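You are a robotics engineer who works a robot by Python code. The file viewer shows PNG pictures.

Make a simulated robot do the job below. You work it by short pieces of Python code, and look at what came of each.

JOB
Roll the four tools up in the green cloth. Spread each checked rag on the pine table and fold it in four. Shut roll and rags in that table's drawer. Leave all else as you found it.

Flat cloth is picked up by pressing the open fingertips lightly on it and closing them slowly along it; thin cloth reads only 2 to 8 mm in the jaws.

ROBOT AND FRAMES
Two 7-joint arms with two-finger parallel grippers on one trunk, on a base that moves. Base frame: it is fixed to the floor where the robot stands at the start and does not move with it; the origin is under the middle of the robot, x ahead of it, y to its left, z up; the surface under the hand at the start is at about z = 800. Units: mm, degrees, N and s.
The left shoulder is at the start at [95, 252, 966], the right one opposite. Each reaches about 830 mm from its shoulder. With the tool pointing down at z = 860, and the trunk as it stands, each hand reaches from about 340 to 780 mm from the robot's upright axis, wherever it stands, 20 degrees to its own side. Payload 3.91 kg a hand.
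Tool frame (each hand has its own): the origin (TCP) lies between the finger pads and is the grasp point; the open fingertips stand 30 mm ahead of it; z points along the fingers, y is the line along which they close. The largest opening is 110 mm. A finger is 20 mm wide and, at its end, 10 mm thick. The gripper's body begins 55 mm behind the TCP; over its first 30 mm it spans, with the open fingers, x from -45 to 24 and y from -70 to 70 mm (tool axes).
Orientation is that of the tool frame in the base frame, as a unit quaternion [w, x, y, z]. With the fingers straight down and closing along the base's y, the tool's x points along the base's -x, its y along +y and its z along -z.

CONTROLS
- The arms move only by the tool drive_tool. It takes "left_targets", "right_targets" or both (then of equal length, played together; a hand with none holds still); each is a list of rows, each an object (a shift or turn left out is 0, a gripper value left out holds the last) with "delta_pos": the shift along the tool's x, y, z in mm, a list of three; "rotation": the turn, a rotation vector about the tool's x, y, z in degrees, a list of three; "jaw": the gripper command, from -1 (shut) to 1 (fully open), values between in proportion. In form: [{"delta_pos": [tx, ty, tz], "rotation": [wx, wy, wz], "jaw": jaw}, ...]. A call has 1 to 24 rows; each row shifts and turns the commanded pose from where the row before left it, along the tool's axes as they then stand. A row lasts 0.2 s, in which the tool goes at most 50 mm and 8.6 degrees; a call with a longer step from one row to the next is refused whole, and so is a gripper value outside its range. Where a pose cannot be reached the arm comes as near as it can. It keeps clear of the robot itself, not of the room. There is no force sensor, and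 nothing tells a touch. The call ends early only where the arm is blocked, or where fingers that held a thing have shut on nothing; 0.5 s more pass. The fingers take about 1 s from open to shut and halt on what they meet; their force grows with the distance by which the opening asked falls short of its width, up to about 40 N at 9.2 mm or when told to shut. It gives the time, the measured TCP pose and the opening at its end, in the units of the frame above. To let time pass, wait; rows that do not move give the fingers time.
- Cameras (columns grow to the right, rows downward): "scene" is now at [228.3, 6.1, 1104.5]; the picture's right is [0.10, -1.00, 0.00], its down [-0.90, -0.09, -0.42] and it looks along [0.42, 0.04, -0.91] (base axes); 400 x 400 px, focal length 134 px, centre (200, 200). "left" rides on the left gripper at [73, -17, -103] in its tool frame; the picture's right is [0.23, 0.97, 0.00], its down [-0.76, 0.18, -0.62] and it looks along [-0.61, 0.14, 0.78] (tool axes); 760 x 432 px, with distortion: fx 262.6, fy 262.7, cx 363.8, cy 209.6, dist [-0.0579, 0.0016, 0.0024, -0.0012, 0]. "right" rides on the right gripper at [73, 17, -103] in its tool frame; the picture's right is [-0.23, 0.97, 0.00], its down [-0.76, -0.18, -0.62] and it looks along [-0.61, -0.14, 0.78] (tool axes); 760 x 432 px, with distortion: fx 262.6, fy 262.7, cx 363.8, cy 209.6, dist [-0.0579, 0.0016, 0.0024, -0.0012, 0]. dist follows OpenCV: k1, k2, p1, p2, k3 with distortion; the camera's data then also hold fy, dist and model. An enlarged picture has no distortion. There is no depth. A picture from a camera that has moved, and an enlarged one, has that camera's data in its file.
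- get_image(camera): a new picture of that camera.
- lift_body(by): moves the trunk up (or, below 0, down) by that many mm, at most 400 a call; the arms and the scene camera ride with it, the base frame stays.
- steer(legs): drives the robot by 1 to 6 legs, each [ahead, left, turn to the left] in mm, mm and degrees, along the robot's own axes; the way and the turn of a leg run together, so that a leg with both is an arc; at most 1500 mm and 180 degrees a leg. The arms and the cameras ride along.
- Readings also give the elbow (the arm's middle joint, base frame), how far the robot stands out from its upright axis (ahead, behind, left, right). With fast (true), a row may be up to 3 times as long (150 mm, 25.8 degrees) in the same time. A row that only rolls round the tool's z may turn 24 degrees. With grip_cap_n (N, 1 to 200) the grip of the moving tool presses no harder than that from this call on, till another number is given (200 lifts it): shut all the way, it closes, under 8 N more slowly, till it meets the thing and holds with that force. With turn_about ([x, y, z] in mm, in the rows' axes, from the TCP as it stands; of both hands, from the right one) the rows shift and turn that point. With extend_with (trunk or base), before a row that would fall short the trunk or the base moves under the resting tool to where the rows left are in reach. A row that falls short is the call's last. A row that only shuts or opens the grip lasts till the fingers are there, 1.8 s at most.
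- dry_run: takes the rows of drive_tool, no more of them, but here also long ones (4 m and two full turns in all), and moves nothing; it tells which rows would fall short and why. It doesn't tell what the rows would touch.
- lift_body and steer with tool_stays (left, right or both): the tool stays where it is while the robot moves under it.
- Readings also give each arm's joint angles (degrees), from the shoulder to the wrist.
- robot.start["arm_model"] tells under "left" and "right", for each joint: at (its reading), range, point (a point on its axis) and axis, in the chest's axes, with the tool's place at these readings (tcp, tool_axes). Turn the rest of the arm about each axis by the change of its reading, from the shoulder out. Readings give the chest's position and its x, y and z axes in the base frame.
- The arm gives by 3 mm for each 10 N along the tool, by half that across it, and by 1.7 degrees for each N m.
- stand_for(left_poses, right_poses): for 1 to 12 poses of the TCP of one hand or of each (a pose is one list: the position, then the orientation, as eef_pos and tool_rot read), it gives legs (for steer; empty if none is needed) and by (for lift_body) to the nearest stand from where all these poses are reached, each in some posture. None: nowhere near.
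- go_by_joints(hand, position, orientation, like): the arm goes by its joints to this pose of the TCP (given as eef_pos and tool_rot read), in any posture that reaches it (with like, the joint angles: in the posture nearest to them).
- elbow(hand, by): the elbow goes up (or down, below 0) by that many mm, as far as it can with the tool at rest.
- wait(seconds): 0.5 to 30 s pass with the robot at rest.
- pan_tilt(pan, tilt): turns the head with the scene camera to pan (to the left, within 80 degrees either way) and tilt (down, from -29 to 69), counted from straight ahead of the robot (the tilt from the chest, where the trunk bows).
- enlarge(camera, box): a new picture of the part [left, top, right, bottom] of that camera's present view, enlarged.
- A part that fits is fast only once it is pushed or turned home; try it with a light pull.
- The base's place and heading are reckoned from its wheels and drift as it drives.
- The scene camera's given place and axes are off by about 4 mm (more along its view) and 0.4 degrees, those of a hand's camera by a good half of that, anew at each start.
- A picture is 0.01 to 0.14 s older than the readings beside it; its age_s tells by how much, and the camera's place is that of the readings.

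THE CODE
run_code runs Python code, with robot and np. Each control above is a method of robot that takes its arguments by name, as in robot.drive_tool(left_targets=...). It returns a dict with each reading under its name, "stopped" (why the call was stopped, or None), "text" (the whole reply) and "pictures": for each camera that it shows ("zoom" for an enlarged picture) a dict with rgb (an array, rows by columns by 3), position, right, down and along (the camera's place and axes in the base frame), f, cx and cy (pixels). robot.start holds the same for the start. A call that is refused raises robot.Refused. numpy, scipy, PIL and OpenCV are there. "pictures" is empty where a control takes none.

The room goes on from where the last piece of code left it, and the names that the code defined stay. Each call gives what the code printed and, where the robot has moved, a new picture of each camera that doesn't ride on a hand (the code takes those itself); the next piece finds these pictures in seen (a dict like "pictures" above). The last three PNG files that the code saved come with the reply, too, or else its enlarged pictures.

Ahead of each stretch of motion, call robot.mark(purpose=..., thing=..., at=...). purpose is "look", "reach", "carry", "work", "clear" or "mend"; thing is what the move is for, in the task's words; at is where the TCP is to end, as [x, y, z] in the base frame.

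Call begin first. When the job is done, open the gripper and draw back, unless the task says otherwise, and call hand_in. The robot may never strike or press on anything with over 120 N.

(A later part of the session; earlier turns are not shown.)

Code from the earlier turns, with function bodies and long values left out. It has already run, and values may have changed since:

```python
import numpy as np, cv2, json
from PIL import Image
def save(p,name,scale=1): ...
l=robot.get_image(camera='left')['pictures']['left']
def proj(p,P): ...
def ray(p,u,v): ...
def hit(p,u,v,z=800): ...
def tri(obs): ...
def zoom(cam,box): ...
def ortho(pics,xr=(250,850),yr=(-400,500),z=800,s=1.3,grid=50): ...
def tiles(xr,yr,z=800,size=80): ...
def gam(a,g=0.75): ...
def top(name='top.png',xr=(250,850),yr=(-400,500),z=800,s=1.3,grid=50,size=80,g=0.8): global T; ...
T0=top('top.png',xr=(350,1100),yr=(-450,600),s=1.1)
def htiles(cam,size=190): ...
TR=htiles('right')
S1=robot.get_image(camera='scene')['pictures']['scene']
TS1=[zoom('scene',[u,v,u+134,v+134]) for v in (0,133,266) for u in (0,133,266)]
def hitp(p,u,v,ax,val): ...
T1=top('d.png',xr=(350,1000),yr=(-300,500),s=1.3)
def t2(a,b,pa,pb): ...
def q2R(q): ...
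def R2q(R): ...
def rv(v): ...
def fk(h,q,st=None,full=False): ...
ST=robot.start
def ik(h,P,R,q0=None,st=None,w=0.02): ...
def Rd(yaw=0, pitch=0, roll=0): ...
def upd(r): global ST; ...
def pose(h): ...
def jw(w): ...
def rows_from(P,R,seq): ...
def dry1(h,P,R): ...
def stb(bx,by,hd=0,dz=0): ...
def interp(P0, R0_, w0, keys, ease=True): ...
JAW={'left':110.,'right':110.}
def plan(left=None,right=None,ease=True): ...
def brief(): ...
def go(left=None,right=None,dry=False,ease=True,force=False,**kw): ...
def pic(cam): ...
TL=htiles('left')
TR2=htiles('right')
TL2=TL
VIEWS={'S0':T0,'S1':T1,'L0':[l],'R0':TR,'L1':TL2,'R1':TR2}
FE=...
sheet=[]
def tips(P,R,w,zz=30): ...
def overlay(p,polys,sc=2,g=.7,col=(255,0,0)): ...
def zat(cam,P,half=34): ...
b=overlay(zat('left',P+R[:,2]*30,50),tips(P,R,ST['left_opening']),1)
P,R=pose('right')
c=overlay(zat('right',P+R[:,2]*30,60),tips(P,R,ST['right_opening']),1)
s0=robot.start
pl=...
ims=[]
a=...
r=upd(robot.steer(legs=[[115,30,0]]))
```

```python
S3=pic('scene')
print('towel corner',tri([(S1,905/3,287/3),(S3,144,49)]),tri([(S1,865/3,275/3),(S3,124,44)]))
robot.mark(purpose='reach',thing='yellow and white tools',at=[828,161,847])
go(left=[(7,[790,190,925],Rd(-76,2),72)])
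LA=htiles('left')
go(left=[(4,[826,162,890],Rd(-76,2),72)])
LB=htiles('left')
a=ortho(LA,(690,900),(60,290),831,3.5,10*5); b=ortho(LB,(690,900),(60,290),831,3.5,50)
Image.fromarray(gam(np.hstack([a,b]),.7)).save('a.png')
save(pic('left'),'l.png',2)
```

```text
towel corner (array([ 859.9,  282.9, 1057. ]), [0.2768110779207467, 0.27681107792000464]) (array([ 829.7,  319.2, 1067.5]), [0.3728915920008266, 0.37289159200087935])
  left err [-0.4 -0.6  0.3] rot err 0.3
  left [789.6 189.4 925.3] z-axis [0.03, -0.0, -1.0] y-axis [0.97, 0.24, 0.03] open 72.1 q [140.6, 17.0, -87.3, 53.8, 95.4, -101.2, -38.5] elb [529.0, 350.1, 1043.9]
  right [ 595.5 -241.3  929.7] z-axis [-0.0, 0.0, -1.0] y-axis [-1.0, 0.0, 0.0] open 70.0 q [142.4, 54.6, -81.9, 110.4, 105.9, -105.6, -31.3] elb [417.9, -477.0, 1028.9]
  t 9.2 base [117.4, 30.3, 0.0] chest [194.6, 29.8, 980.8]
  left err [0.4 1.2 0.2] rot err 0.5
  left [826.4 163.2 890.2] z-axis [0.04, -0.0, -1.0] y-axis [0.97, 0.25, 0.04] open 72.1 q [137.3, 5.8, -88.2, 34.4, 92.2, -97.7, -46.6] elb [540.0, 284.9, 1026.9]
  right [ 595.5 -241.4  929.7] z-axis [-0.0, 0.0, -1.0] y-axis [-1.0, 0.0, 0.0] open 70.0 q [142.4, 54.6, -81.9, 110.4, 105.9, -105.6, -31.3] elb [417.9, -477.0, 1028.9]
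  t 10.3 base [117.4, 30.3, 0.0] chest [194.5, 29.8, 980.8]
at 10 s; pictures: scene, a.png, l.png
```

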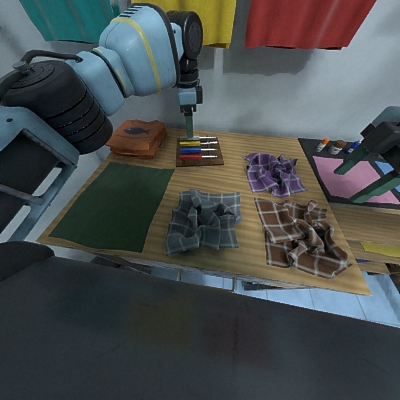

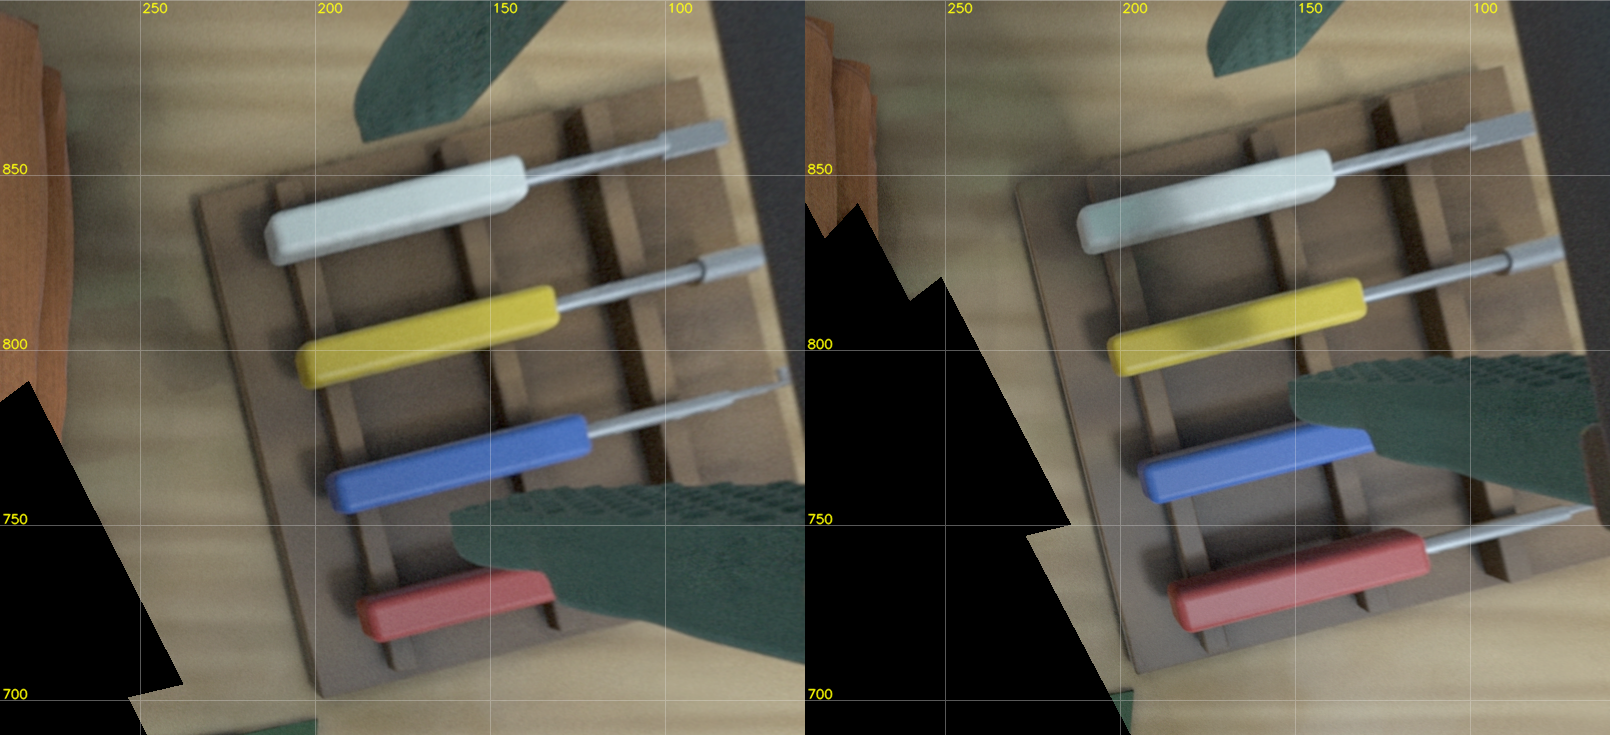

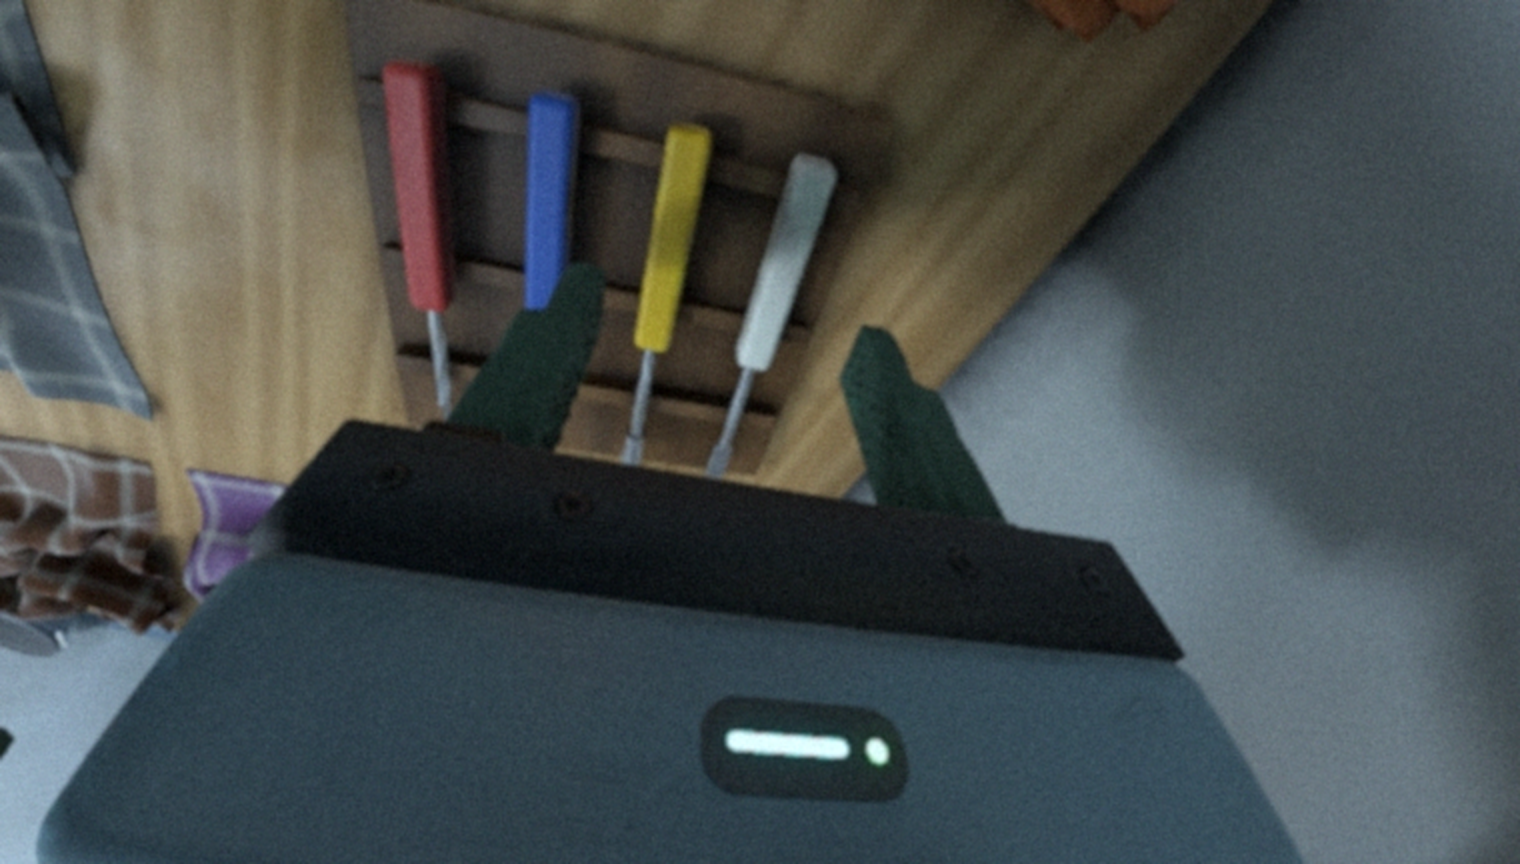

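```python
def ov_ortho(V,xr,yr,z,s,polys,g=.7,grid=50):
    a=gam(ortho(V,xr,yr,z,s,grid),g).copy()
    for q in polys:
        q=np.array(q); uv=np.stack([(yr[1]-q[:,1])*s,(xr[1]-q[:,0])*s],-1)-.5
        cv2.polylines(a,[np.round(uv*8).astype(np.int32)],True,(255,0,0),1,cv2.LINE_AA,3)
    return a
G=np.array([828,160,841.]);RG=Rd(-76,2)
Image.fromarray(ov_ortho(LB,(690,900),(60,260),818,4,tips(G,RG,72),grid=20)).save('a.png')
Image.fromarray(gam(zoom('scene',[130,0,250,120])['rgb'],.7)).resize((900,900),Image.LANCZOS).save('b.png')
print(fk('left',ST['left_joint angles'],full=True)[2])
```

```text
[array([210.9, 211.8, 968.7]), array([211. , 281.8, 968.7]), array([308.9, 291.6, 985.7]), array([ 540.1,  284.7, 1026.8]), array([ 639. ,  263.7, 1045. ]), array([ 818.8,  163.4, 1080.1]), array([ 821. ,  163.3, 1025.1])]
at 10 s; pictures: a.png, b.png
```

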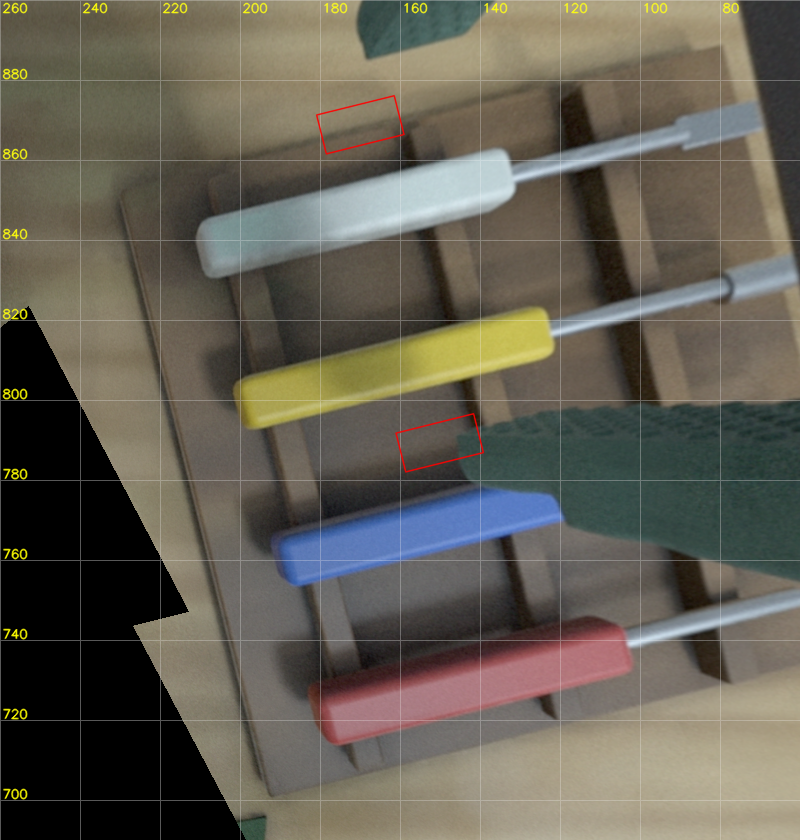

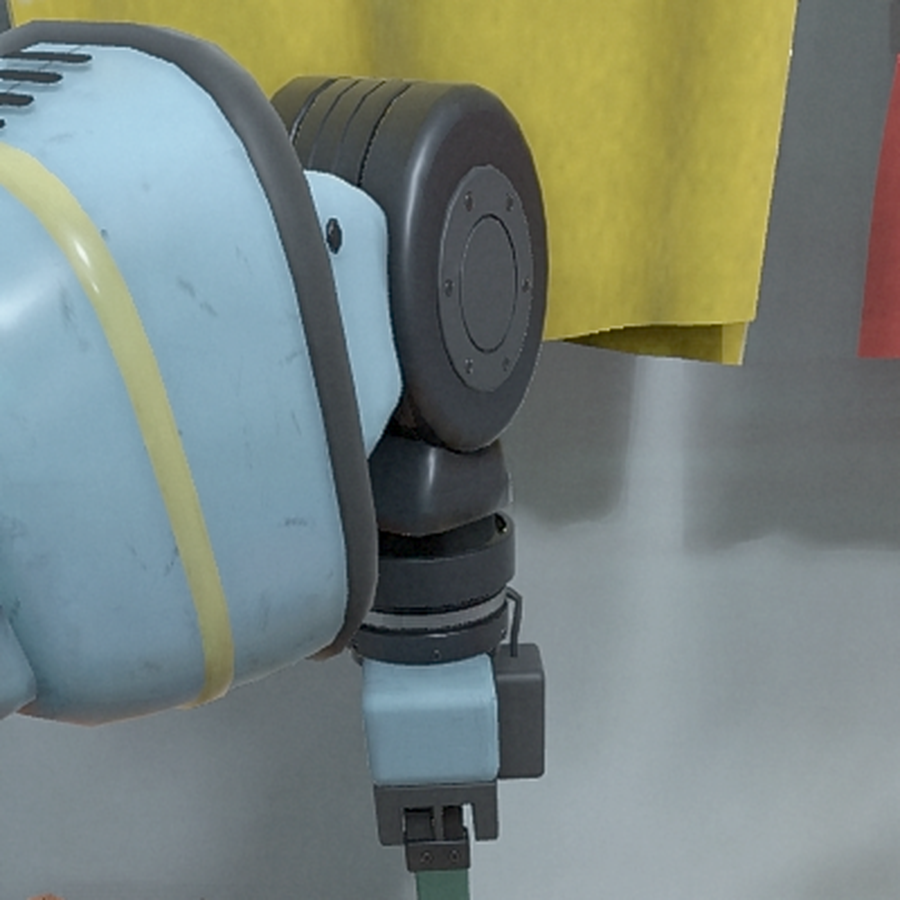

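```python
go(left=[(4,[827.5,165,841.5],Rd(-76.3,1),72)])
a=pic('left')
go(left=[(6,None,None,24),(2,None,None,0)],grip_cap_n=20)
b=pic('left')
Image.fromarray(gam(np.vstack([a['rgb'],b['rgb']]),.7)).save('l.png')
save(zat('scene',[830,150,825],34),'a.png',2)
```

```text
left err [ 0.1 -0.1 -0.1] rot err 0.4
  left [827.6 164.9 841.4] z-axis [0.02, 0.01, -1.0] y-axis [0.97, 0.24, 0.02] open 72.1 q [132.7, 6.6, -88.1, 36.1, 90.3, -94.9, -46.5] elb [544.0, 288.9, 1000.1]
  right [ 595.5 -241.4  929.7] z-axis [-0.0, 0.0, -1.0] y-axis [-1.0, 0.0, 0.0] open 70.0 q [142.4, 54.6, -81.9, 110.4, 105.9, -105.6, -31.3] elb [417.9, -477.0, 1028.9]
  t 11.6 base [117.4, 30.3, 0.0] chest [194.5, 29.8, 980.8]
  left err [ 0.5 -0.1  0. ] rot err 0.6
  left [828.1 164.8 841.4] z-axis [0.01, 0.0, -1.0] y-axis [0.97, 0.23, 0.01] open 24.8 q [132.7, 5.9, -88.0, 34.6, 90.3, -95.3, -47.7] elb [544.1, 285.0, 1000.0]
  right [ 595.5 -241.4  929.7] z-axis [-0.0, 0.0, -1.0] y-axis [-1.0, 0.0, 0.0] open 70.0 q [142.4, 54.6, -81.9, 110.4, 105.9, -105.6, -31.3] elb [417.9, -477.0, 1028.9]
  t 24.4 base [117.4, 30.3, 0.0] chest [194.6, 29.9, 980.8]
at 26 s; pictures: scene, l.png, a.png
```

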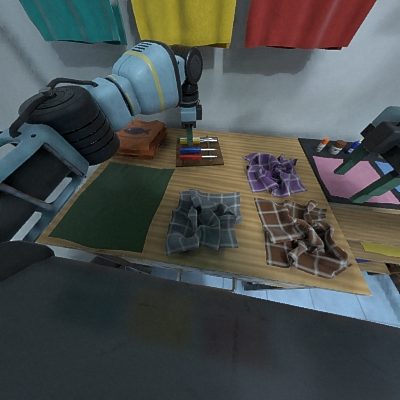

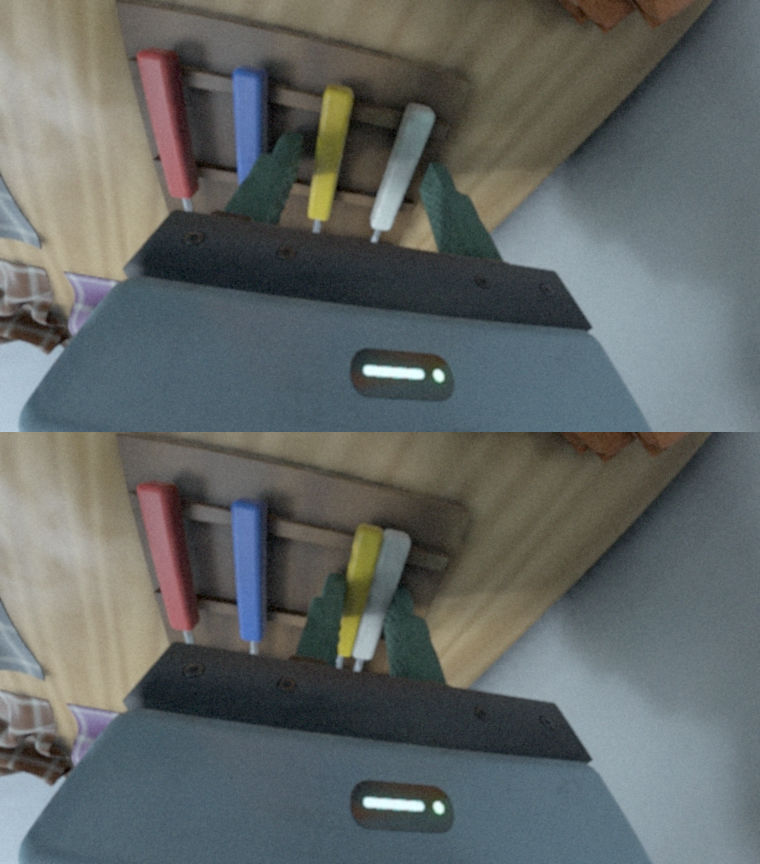

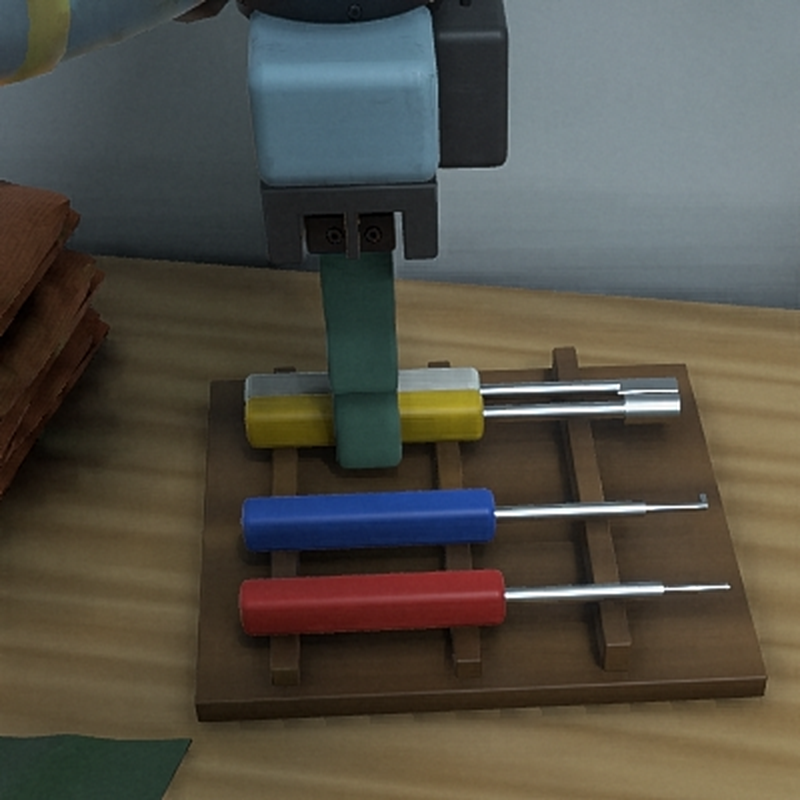

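```python
robot.mark(purpose='carry',thing='yellow and white tools onto the green cloth',at=[576,344,828])
go(left=[(3,[818,167,880],Rd(-76.3,1),None),(4,[700,225,895],Rd(-81,0),None),(6,[576,344,862],Rd(-89.3,0),None)])
LA=htiles('left')
Image.fromarray(ov_ortho(LA,(380,740),(170,470),794,2.5,[],grid=20)).save('a.png')
P,R=pose('left')
Image.fromarray(overlay(zat('scene',P+R[:,2]*30,40),tips(P,R,ST['left_opening']))).save('b.png')
```

```text
left err [-1.5 -0.4 -1.1] rot err 0.5
  left [574.5 343.6 860.9] z-axis [0.01, -0.0, -1.0] y-axis [1.0, 0.01, 0.01] open 24.8 q [134.7, 65.8, -84.0, 119.2, 98.7, -99.2, -34.8] elb [372.9, 572.8, 994.9]
  right [ 595.5 -241.4  929.7] z-axis [-0.0, 0.0, -1.0] y-axis [-1.0, 0.0, 0.0] open 70.0 q [142.1, 54.7, -82.0, 110.5, 105.7, -105.4, -31.4] elb [417.0, -477.0, 1030.0]
  t 29.1 base [117.4, 30.3, 0.0] chest [194.2, 29.9, 982.8]
at 34 s; pictures: scene, a.png, b.png
```

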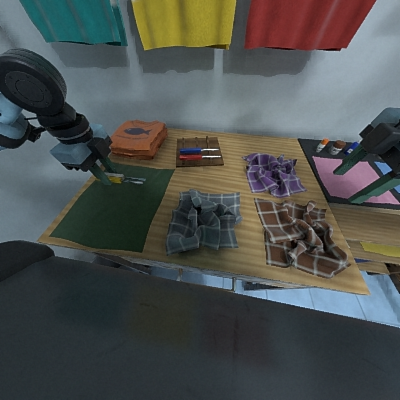

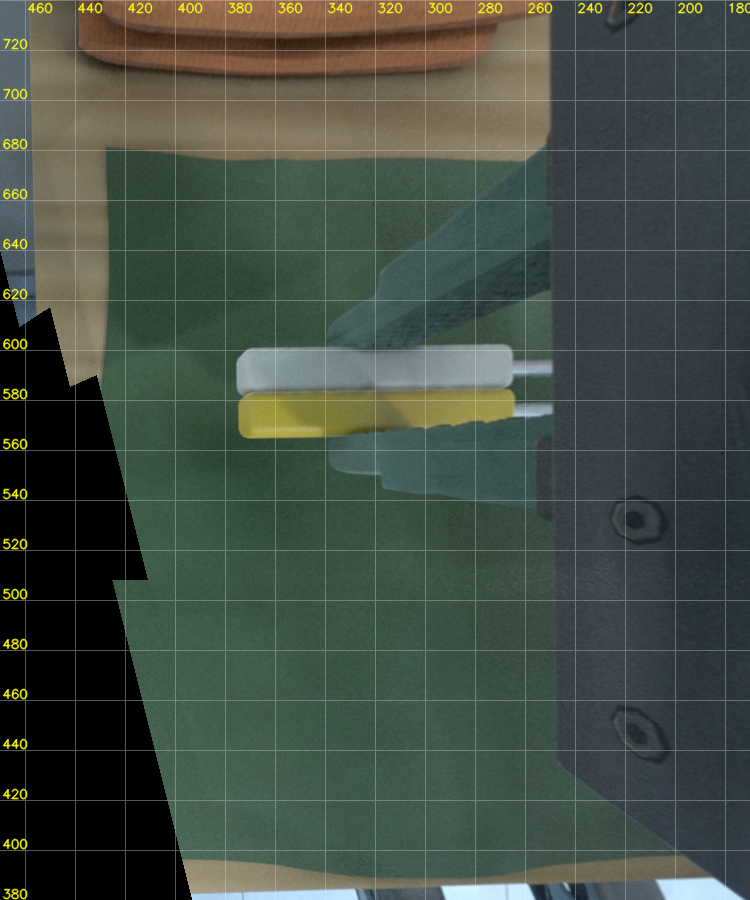

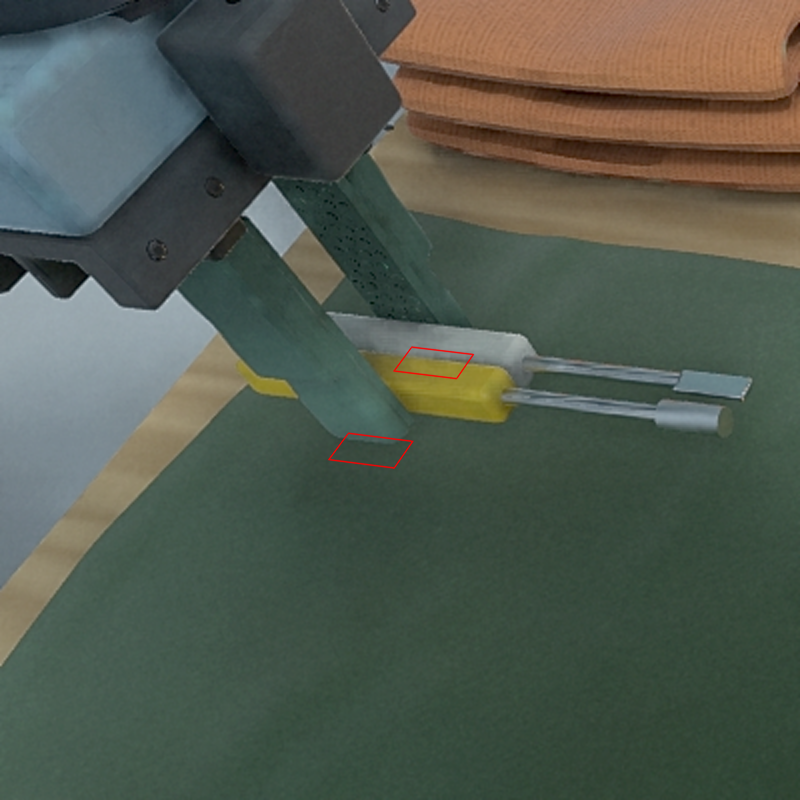

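```python
go(left=[(4,[576,344,827],Rd(-89.3,0),None)])
PL1=pose('left')
robot.mark(purpose='clear',thing='yellow and white tools',at=[576,344,870])
JAW['left']=25
go(left=[(1,None,None,40),(3,[578,343,866],None,44)])
a=pic('left'); LA=htiles('left')
Image.fromarray(ov_ortho(LA,(500,700),(220,450),805,4,[],grid=20)).save('a.png')
robot.mark(purpose='reach',thing='red and blue tools',at=[749,146,841])
go(left=[(5,[665,245,895],Rd(-82,0),62),(5,[749,146,878],Rd(-76.3,0),72)])
LB=htiles('left')
Image.fromarray(ov_ortho(LB,(690,850),(60,260),818,4,tips(np.array([749,146,841.]),Rd(-76.3),72),grid=20)).save('b.png')
save(zat('scene',[580,310,810],40),'c.png',2)
```

```text
left err [ 0.4 -0.9  1.8] rot err 0.3
  left [576.4 343.1 828.8] z-axis [-0.0, 0.0, -1.0] y-axis [1.0, 0.01, -0.0] open 24.8 q [130.9, 65.9, -85.4, 119.6, 95.2, -96.3, -34.9] elb [374.0, 573.1, 982.9]
  right [ 595.2 -241.5  929.9] z-axis [-0.0, 0.0, -1.0] y-axis [-1.0, 0.0, 0.0] open 70.0 q [142.1, 54.7, -82.0, 110.5, 105.7, -105.4, -31.4] elb [417.0, -477.0, 1030.0]
  t 36.7 base [117.4, 30.3, 0.0] chest [193.9, 29.7, 982.9]
  left err [ 0.1  0.6 -1.6] rot err 0.0
  left [578.1 343.6 864.4] z-axis [-0.0, 0.0, -1.0] y-axis [1.0, 0.01, -0.0] open 42.8 q [136.6, 65.0, -85.4, 117.9, 99.6, -99.8, -35.1] elb [376.8, 570.0, 998.1]
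  right [ 595.7 -241.3  930.1] z-axis [0.0, 0.0, -1.0] y-axis [-1.0, 0.0, 0.0] open 70.0 q [142.3, 54.7, -81.9, 110.4, 105.8, -105.6, -31.3] elb [417.1, -476.9, 1029.0]
  t 38.1 base [117.4, 30.3, 0.0] chest [194.5, 29.9, 981.3]
  left err [-0.2  0.1 -0.7] rot err 0.3
  left [748.8 146.1 877.3] z-axis [-0.0, -0.0, -1.0] y-axis [0.97, 0.24, -0.0] open 73.1 q [136.4, 19.1, -87.5, 68.5, 96.2, -97.9, -26.1] elb [532.1, 361.0, 1021.1]
  right [ 595.7 -241.2  929.9] z-axis [-0.0, 0.0, -1.0] y-axis [-1.0, 0.0, 0.0] open 70.0 q [142.3, 54.6, -81.9, 110.4, 105.8, -105.6, -31.3] elb [418.0, -476.9, 1029.0]
  t 40.7 base [117.4, 30.3, 0.0] chest [194.6, 29.9, 981.1]
at 41 s; pictures: scene, a.png, b.png, c.png
```

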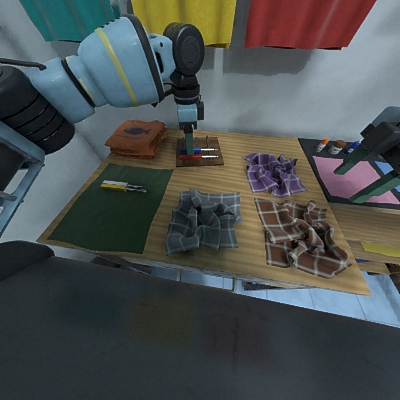

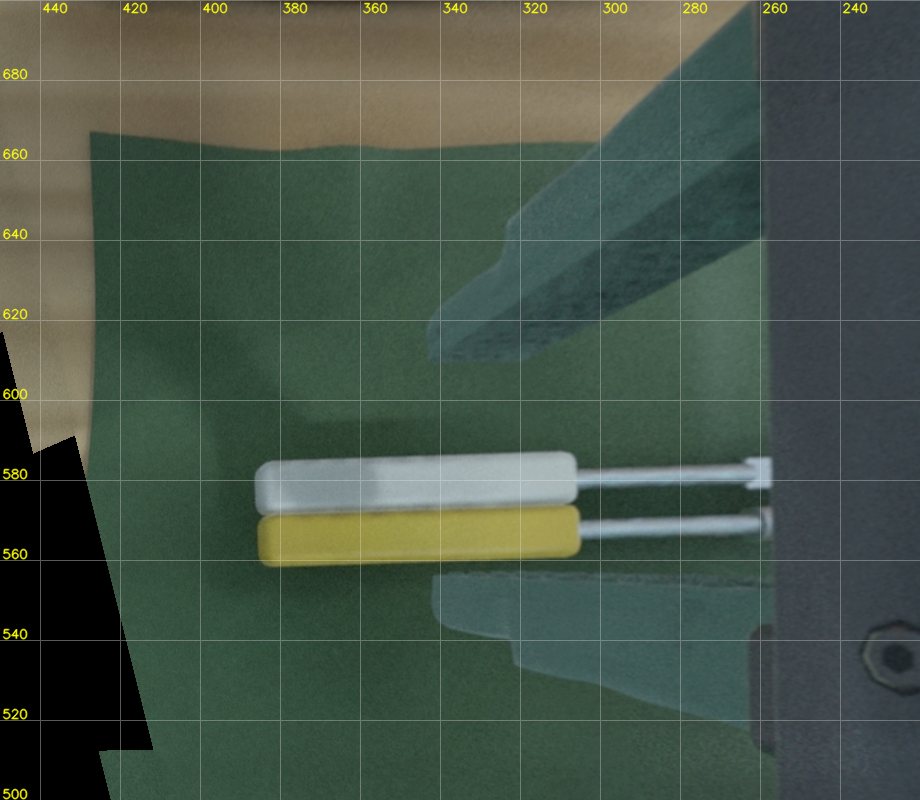

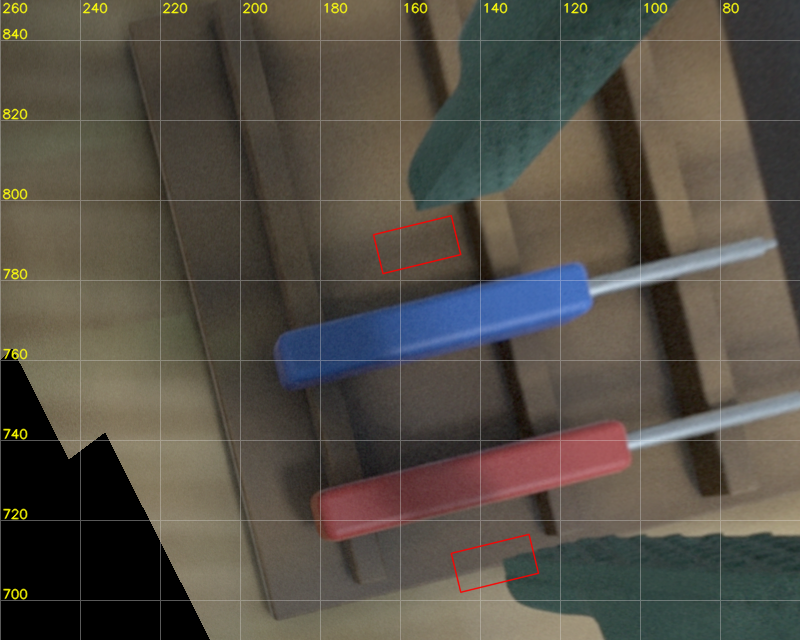

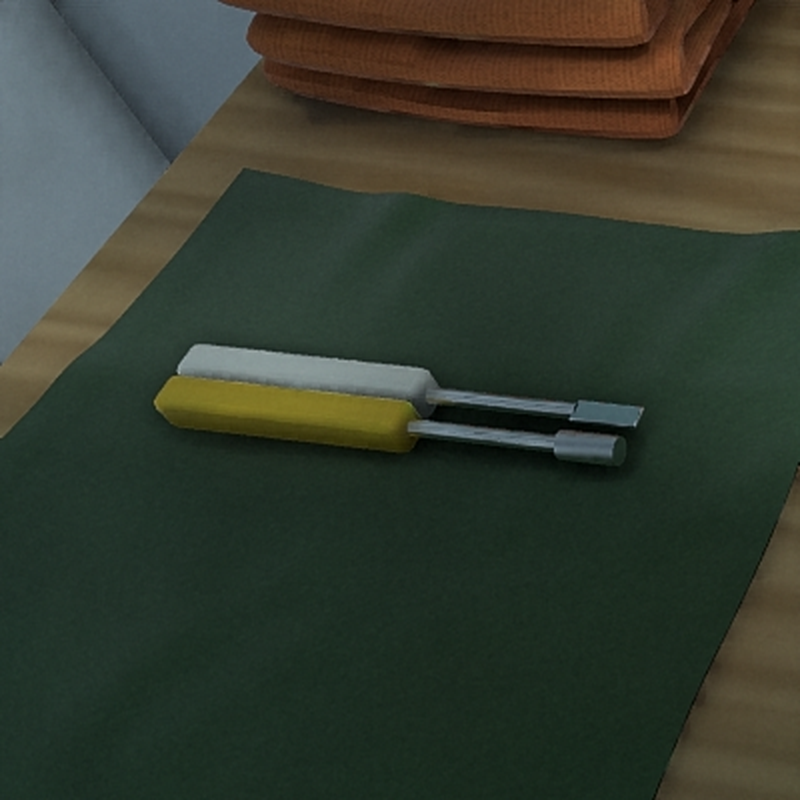

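```python
go(left=[(3,[750,147,843],Rd(-76.3,0),70)])
go(left=[(1,None,None,44),(1,None,None,0)],grip_cap_n=20)
a=pic('left')
assert 22<ST['left_opening']<28
robot.mark(purpose='carry',thing='red and blue tools onto the green cloth',at=[572.5,344,845])
go(left=[(3,[744,150,878],None,None),(4,[655,245,890],Rd(-82,0),None),(6,[572.5,344,862],Rd(-88.2,0),None)])
LA=htiles('left')
Image.fromarray(ov_ortho(LA,(500,700),(220,450),812,4,[],grid=20)).save('a.png')
save(zat('scene',[580,310,820],40),'c.png',2)
```

```text
left err [0.  0.  0.5] rot err 0.3
  left [750.  147.  843.5] z-axis [-0.0, 0.0, -1.0] y-axis [0.97, 0.24, -0.0] open 70.0 q [133.3, 19.5, -88.3, 69.8, 93.8, -95.6, -25.7] elb [533.0, 363.9, 1003.0]
  right [ 595.7 -241.3  929.7] z-axis [-0.0, 0.0, -1.0] y-axis [-1.0, 0.0, 0.0] open 70.0 q [142.3, 54.7, -81.9, 110.4, 105.8, -105.6, -31.3] elb [417.0, -476.9, 1029.1]
  t 41.7 base [117.4, 30.3, 0.0] chest [194.6, 29.8, 981.1]
  left err [-0.1  0.2  0. ] rot err 0.0
  left [749.9 147.2 843.5] z-axis [-0.0, 0.0, -1.0] y-axis [0.97, 0.24, -0.0] open 24.8 q [133.3, 19.5, -88.3, 69.8, 93.8, -95.6, -25.7] elb [533.0, 363.9, 1003.0]
  right [ 595.7 -241.3  929.8] z-axis [-0.0, 0.0, -1.0] y-axis [-1.0, 0.0, 0.0] open 70.0 q [142.3, 54.6, -81.9, 110.4, 105.8, -105.6, -31.3] elb [417.0, -476.9, 1029.1]
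  t 47.8 base [117.4, 30.3, 0.0] chest [194.6, 29.9, 981.1]
  left err [-0.2 -0.1 -0.9] rot err 0.4
  left [572.3 343.9 861.1] z-axis [0.0, -0.0, -1.0] y-axis [1.0, 0.04, 0.0] open 24.8 q [134.1, 66.0, -83.1, 119.4, 98.9, -99.7, -33.3] elb [372.9, 573.2, 993.0]
  right [ 595.7 -241.3  929.8] z-axis [-0.0, 0.0, -1.0] y-axis [-1.0, 0.0, 0.0] open 70.0 q [142.1, 54.7, -82.0, 110.5, 105.7, -105.4, -31.4] elb [417.1, -477.1, 1030.1]
  t 51.2 base [117.4, 30.3, 0.0] chest [194.3, 29.8, 982.8]
at 56 s; pictures: scene, a.png, c.png
```

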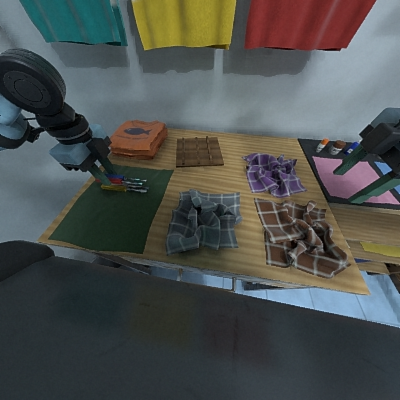

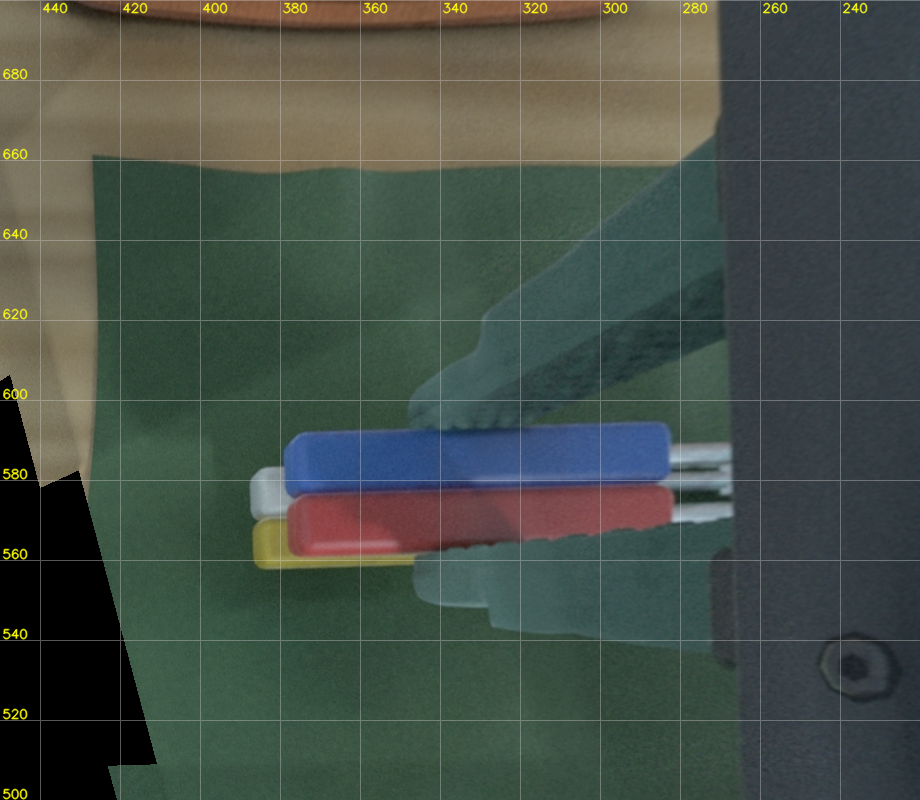

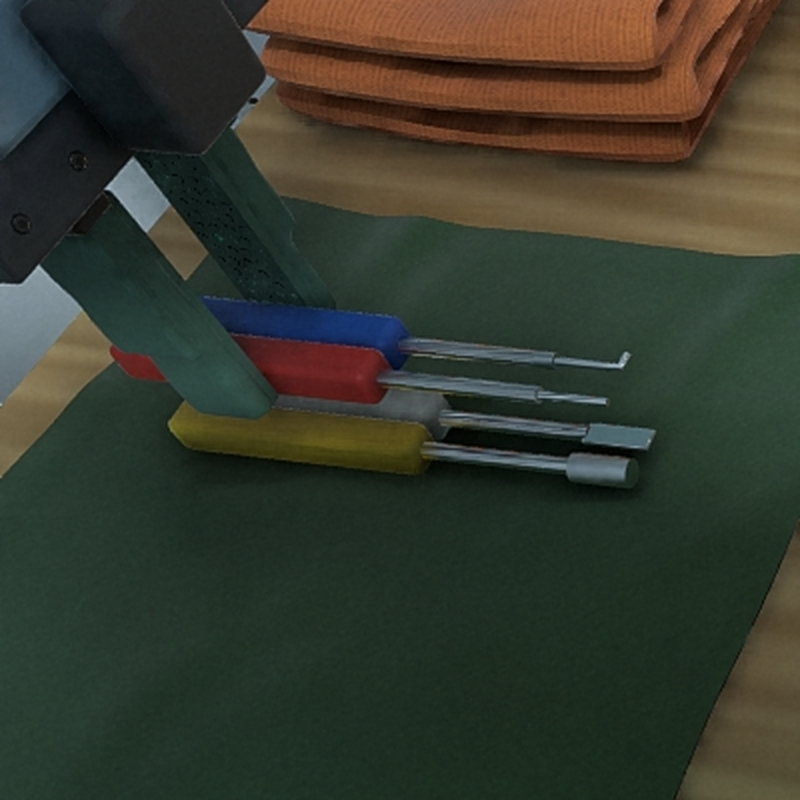

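```python
go(left=[(3,[570.6,345.3,844.3],Rd(-88.2,0),None)])
robot.mark(purpose='clear',thing='red and blue tools',at=[575,350,900])
JAW['left']=25
go(left=[(1,None,None,38),(3,[571,346,885],None,44)])
LA=htiles('left')
Image.fromarray(ov_ortho(LA,(500,700),(220,450),815,4,[],grid=20)).save('a.png')
save(zat('scene',[580,310,820],40),'c.png',2)
```

```text
left err [ 0.7  0.  -0.4] rot err 0.3
  left [571.3 345.3 843.9] z-axis [0.0, -0.0, -1.0] y-axis [1.0, 0.03, 0.0] open 24.8 q [132.0, 66.7, -83.8, 120.3, 97.0, -97.9, -34.0] elb [370.1, 575.0, 987.1]
  right [ 595.7 -241.3  929.8] z-axis [-0.0, 0.0, -1.0] y-axis [-1.0, 0.0, 0.0] open 70.0 q [142.1, 54.7, -82.0, 110.5, 105.7, -105.4, -31.4] elb [417.1, -477.1, 1030.1]
  t 58.8 base [117.4, 30.3, 0.0] chest [194.3, 29.8, 982.8]
  left err [-0.6 -0.2  0.3] rot err 0.6
  left [570.4 345.8 885.3] z-axis [-0.0, 0.01, -1.0] y-axis [1.0, 0.03, 0.0] open 44.9 q [138.4, 65.4, -83.3, 118.4, 102.0, -102.6, -33.7] elb [374.1, 572.0, 1003.9]
  right [ 595.7 -241.3  929.8] z-axis [-0.0, 0.0, -1.0] y-axis [-1.0, 0.0, 0.0] open 70.0 q [142.4, 54.6, -81.9, 110.4, 105.8, -105.6, -31.3] elb [417.9, -477.0, 1028.9]
  t 60.8 base [117.4, 30.3, 0.0] chest [194.6, 29.7, 981.0]
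at 61 s; pictures: scene, a.png, c.png
```

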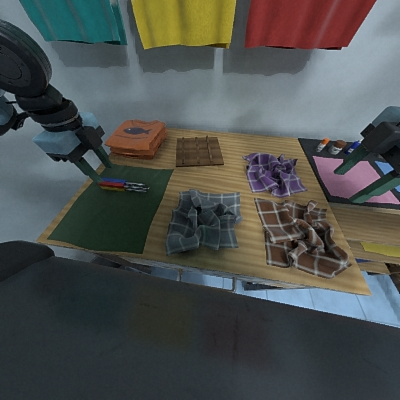

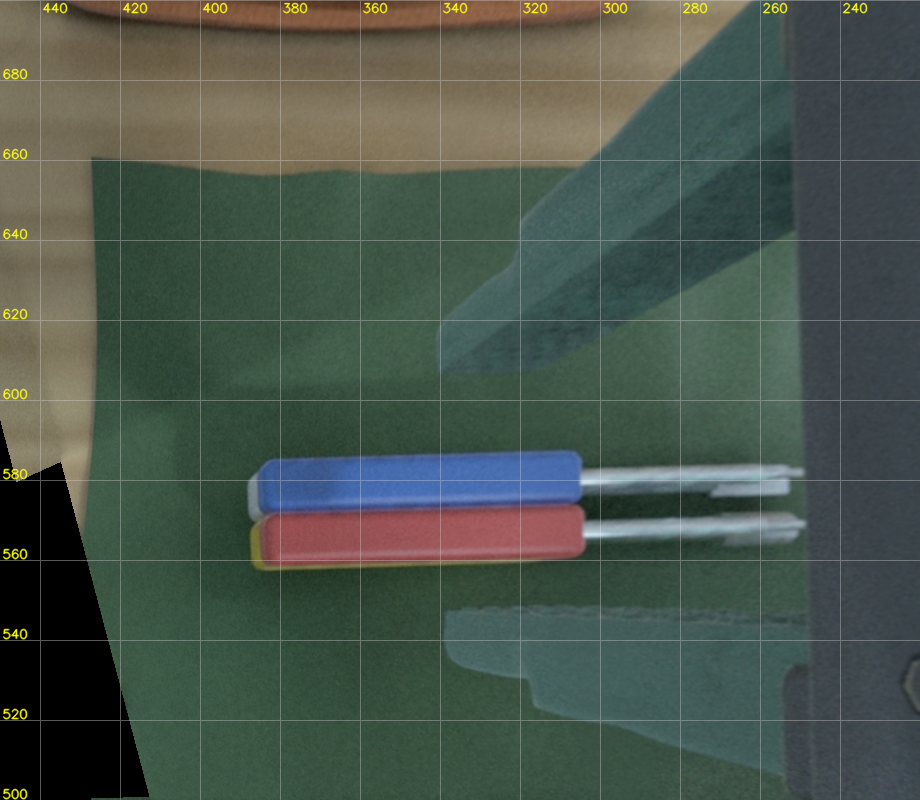

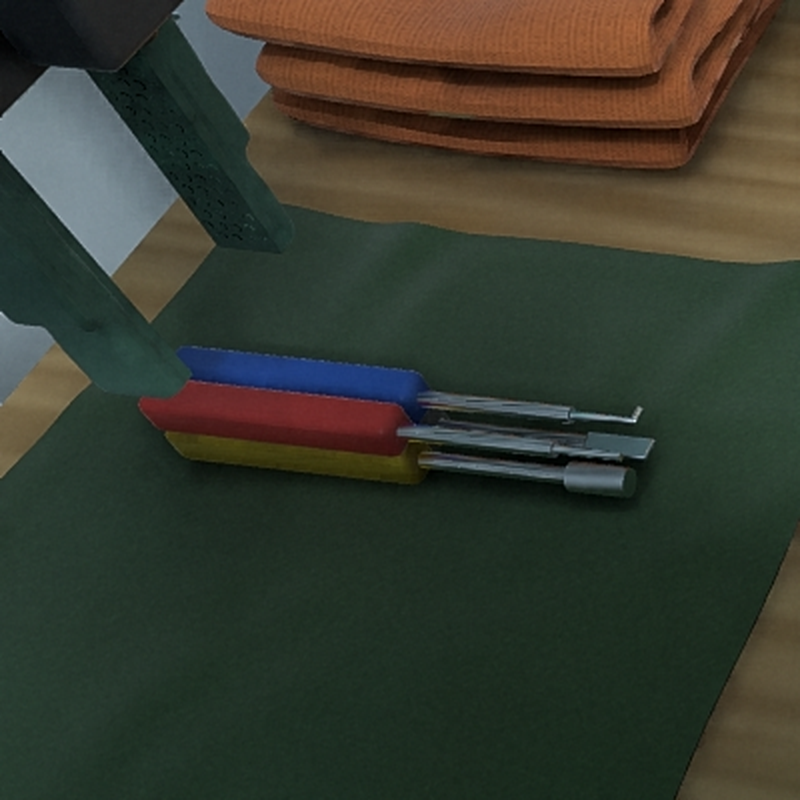

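```python
def tocur(stance,P,R):
    bx,by,hd=stance; cx,cy,ch=ST['robot x, y, heading']
    M=rv([0,0,ch-hd]); return M@(np.array(P,float)-[bx,by,0])+[cx,cy,0], M@R
def probe(stance,L=None,Rr=None):
    a={}
    for h,s in (('left',L),('right',Rr)):
        if s is None: continue
        P,R=pose(h); a[h+'_targets']=rows_from(P,R,[tocur(stance,p,r_)+(None,) for p,r_ in s])
    return robot.dry_run(**a)['text']
Ls=[([640,385,880],Rd(-89,5)),([668,385,828],Rd(-89,0)),([545,385,850],Rd(-89,30)),([572,360,830],Rd(-89,0)),([560,360,840],Rd(-89,30)),([545,360,835],Rd(-89,58))]
Rs=[([640,235,880],Rd(91,5)),([672,235,830],Rd(91,0)),([545,235,850],Rd(91,30)),([572,240,830],Rd(91,0)),([560,240,840],Rd(91,30)),([545,240,835],Rd(91,58))]
for stn in [(0,150,15),(0,200,10),(-20,200,15),(20,150,20),(0,120,20),(0,230,5),(-30,230,8),(20,100,25)]:
    print(stn,probe(stn,Ls,Rs)[:420])
    s=stb(*stn); q=ST['left_joint angles']; el=[]
    for P,R in Ls:
        q,e1,e2=ik('left',P,R,q0=q,st=s); el.append(fk('left',q,s,True)[2][3].round().tolist())
    print('   elbows',el)
```

```text
(0, 150, 15) left hand would fall short: row 2 (row 2: the arm is stretched; short by 4.0 mm and 0.0 degrees; another posture of the arm reaches the last pose; with extend_with the robot looks for a place from which the rows are in reach)
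   elbows [[344.0, 508.0, 1023.0], [360.0, 405.0, 993.0], [280.0, 637.0, 962.0], [335.0, 549.0, 962.0], [299.0, 612.0, 940.0], [265.0, 642.0, 895.0]]
(0, 200, 10) every row is in reach
   elbows [[368.0, 552.0, 1023.0], [382.0, 499.0, 995.0], [320.0, 662.0, 976.0], [364.0, 582.0, 967.0], [337.0, 636.0, 953.0], [317.0, 661.0, 917.0]]
(-20, 200, 15) left hand would fall short: row 2 (row 2: the arm would meet the robot's body; short by 48.0 mm and 5.0 degrees; another posture of the arm reaches the last pose; with extend_with the robot looks for a place from which the rows are in reach)
   elbows [[336.0, 488.0, 1023.0], [338.0, 427.0, 992.0], [290.0, 646.0, 975.0], [332.0, 547.0, 970.0], [305.0, 618.0, 948.0], [282.0, 650.0, 907.0]]
(20, 150, 20) left hand would fall short: row 2 (row 2: the arm would meet the robot's body; short by 15.0 mm and 1.0 degrees; another posture of the arm reaches the last pose; with extend_with the robot looks for a place from which the rows are in reach)
   elbows [[342.0, 504.0, 1024.0], [357.0, 402.0, 993.0], [279.0, 636.0, 961.0], [333.0, 546.0, 962.0], [297.0, 610.0, 937.0], [263.0, 640.0, 890.0]]
(0, 120, 20) left hand would fall short: row 2 (row 2: the arm would meet the robot's body; short by 41.0 mm and 4.0 degrees; another posture of the arm reaches the last pose; with extend_with the robot looks for a place from which the rows are in reach)
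   elbows [[327.0, 456.0, 1023.0], [337.0, 387.0, 992.0], [250.0, 615.0, 968.0], [312.0, 519.0, 970.0], [270.0, 591.0, 943.0], [230.0, 624.0, 891.0]]
(0, 230, 5) every row is in reach
   elbows [[390.0, 581.0, 1022.0], [403.0, 541.0, 995.0], [351.0, 675.0, 982.0], [388.0, 602.0, 968.0], [367.0, 649.0, 960.0], [354.0, 667.0, 929.0]]
(-30, 230, 8) left hand would fall short: row 2 (row 2: the arm is stretched; short by 11.0 mm and 1.0 degrees; another posture of the arm reaches the last pose; with extend_with the robot looks for a place from which the rows are in reach)
   elbows [[357.0, 533.0, 1023.0], [358.0, 438.0, 993.0], [319.0, 661.0, 971.0], [355.0, 572.0, 964.0], [333.0, 633.0, 947.0], [314.0, 660.0, 913.0]]
(20, 100, 25) left hand would fall short: row 2 (row 2: the arm would meet the robot's body; short by 53.0 mm and 5.0 degrees; another posture of the arm reaches the last pose; with extend_with the robot looks for a place from which the rows are in reach)
   elbows [[323.0, 437.0, 1023.0], [333.0, 377.0, 992.0], [238.0, 604.0, 967.0], [305.0, 507.0, 971.0], [258.0, 580.0, 941.0], [214.0, 612.0, 884.0]]
at 61 s; pictures: scene
```

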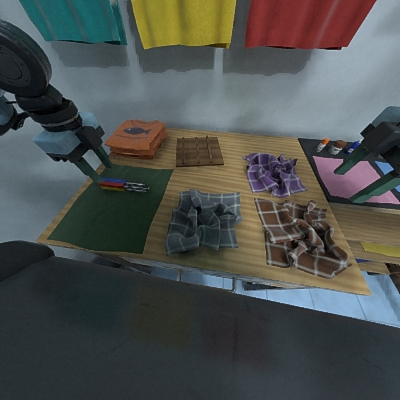

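```python
for u,v in [(0,440),(75,535),(0,545)]:
    print(ray(S1,u/3,v/3).round(2).tolist(),hit(S1,u/3,v/3,0),hitp(S1,u/3,v/3,1,830))
Image.fromarray(gam(TS1[3]['rgb'],.5)).resize((900,900),Image.LANCZOS).save('a.png')
Image.fromarray(gam(pic('right')['rgb'],.6)).resize((1520,864),Image.LANCZOS).save('r.png')
for stn in [(20,220,5),(20,200,8),(30,240,3),(10,220,7)]:
    print(stn,probe(stn,Ls,Rs)[:420])
```

```text
[-0.28, 0.93, -0.23] [-1124.6  4609.5     0. ] [ -6.7 830.  939.2]
[-0.29, 0.89, -0.36] [-678.2 2858.6    0. ] [-26.3 830.  819.8]
[-0.35, 0.87, -0.34] [-937.3 2974.6    0. ] [-84.7 830.  832.2]
(20, 220, 5) every row is in reach
(20, 200, 8) every row is in reach
(30, 240, 3) every row is in reach
(10, 220, 7) every row is in reach
at 61 s; pictures: scene, a.png, r.png
```

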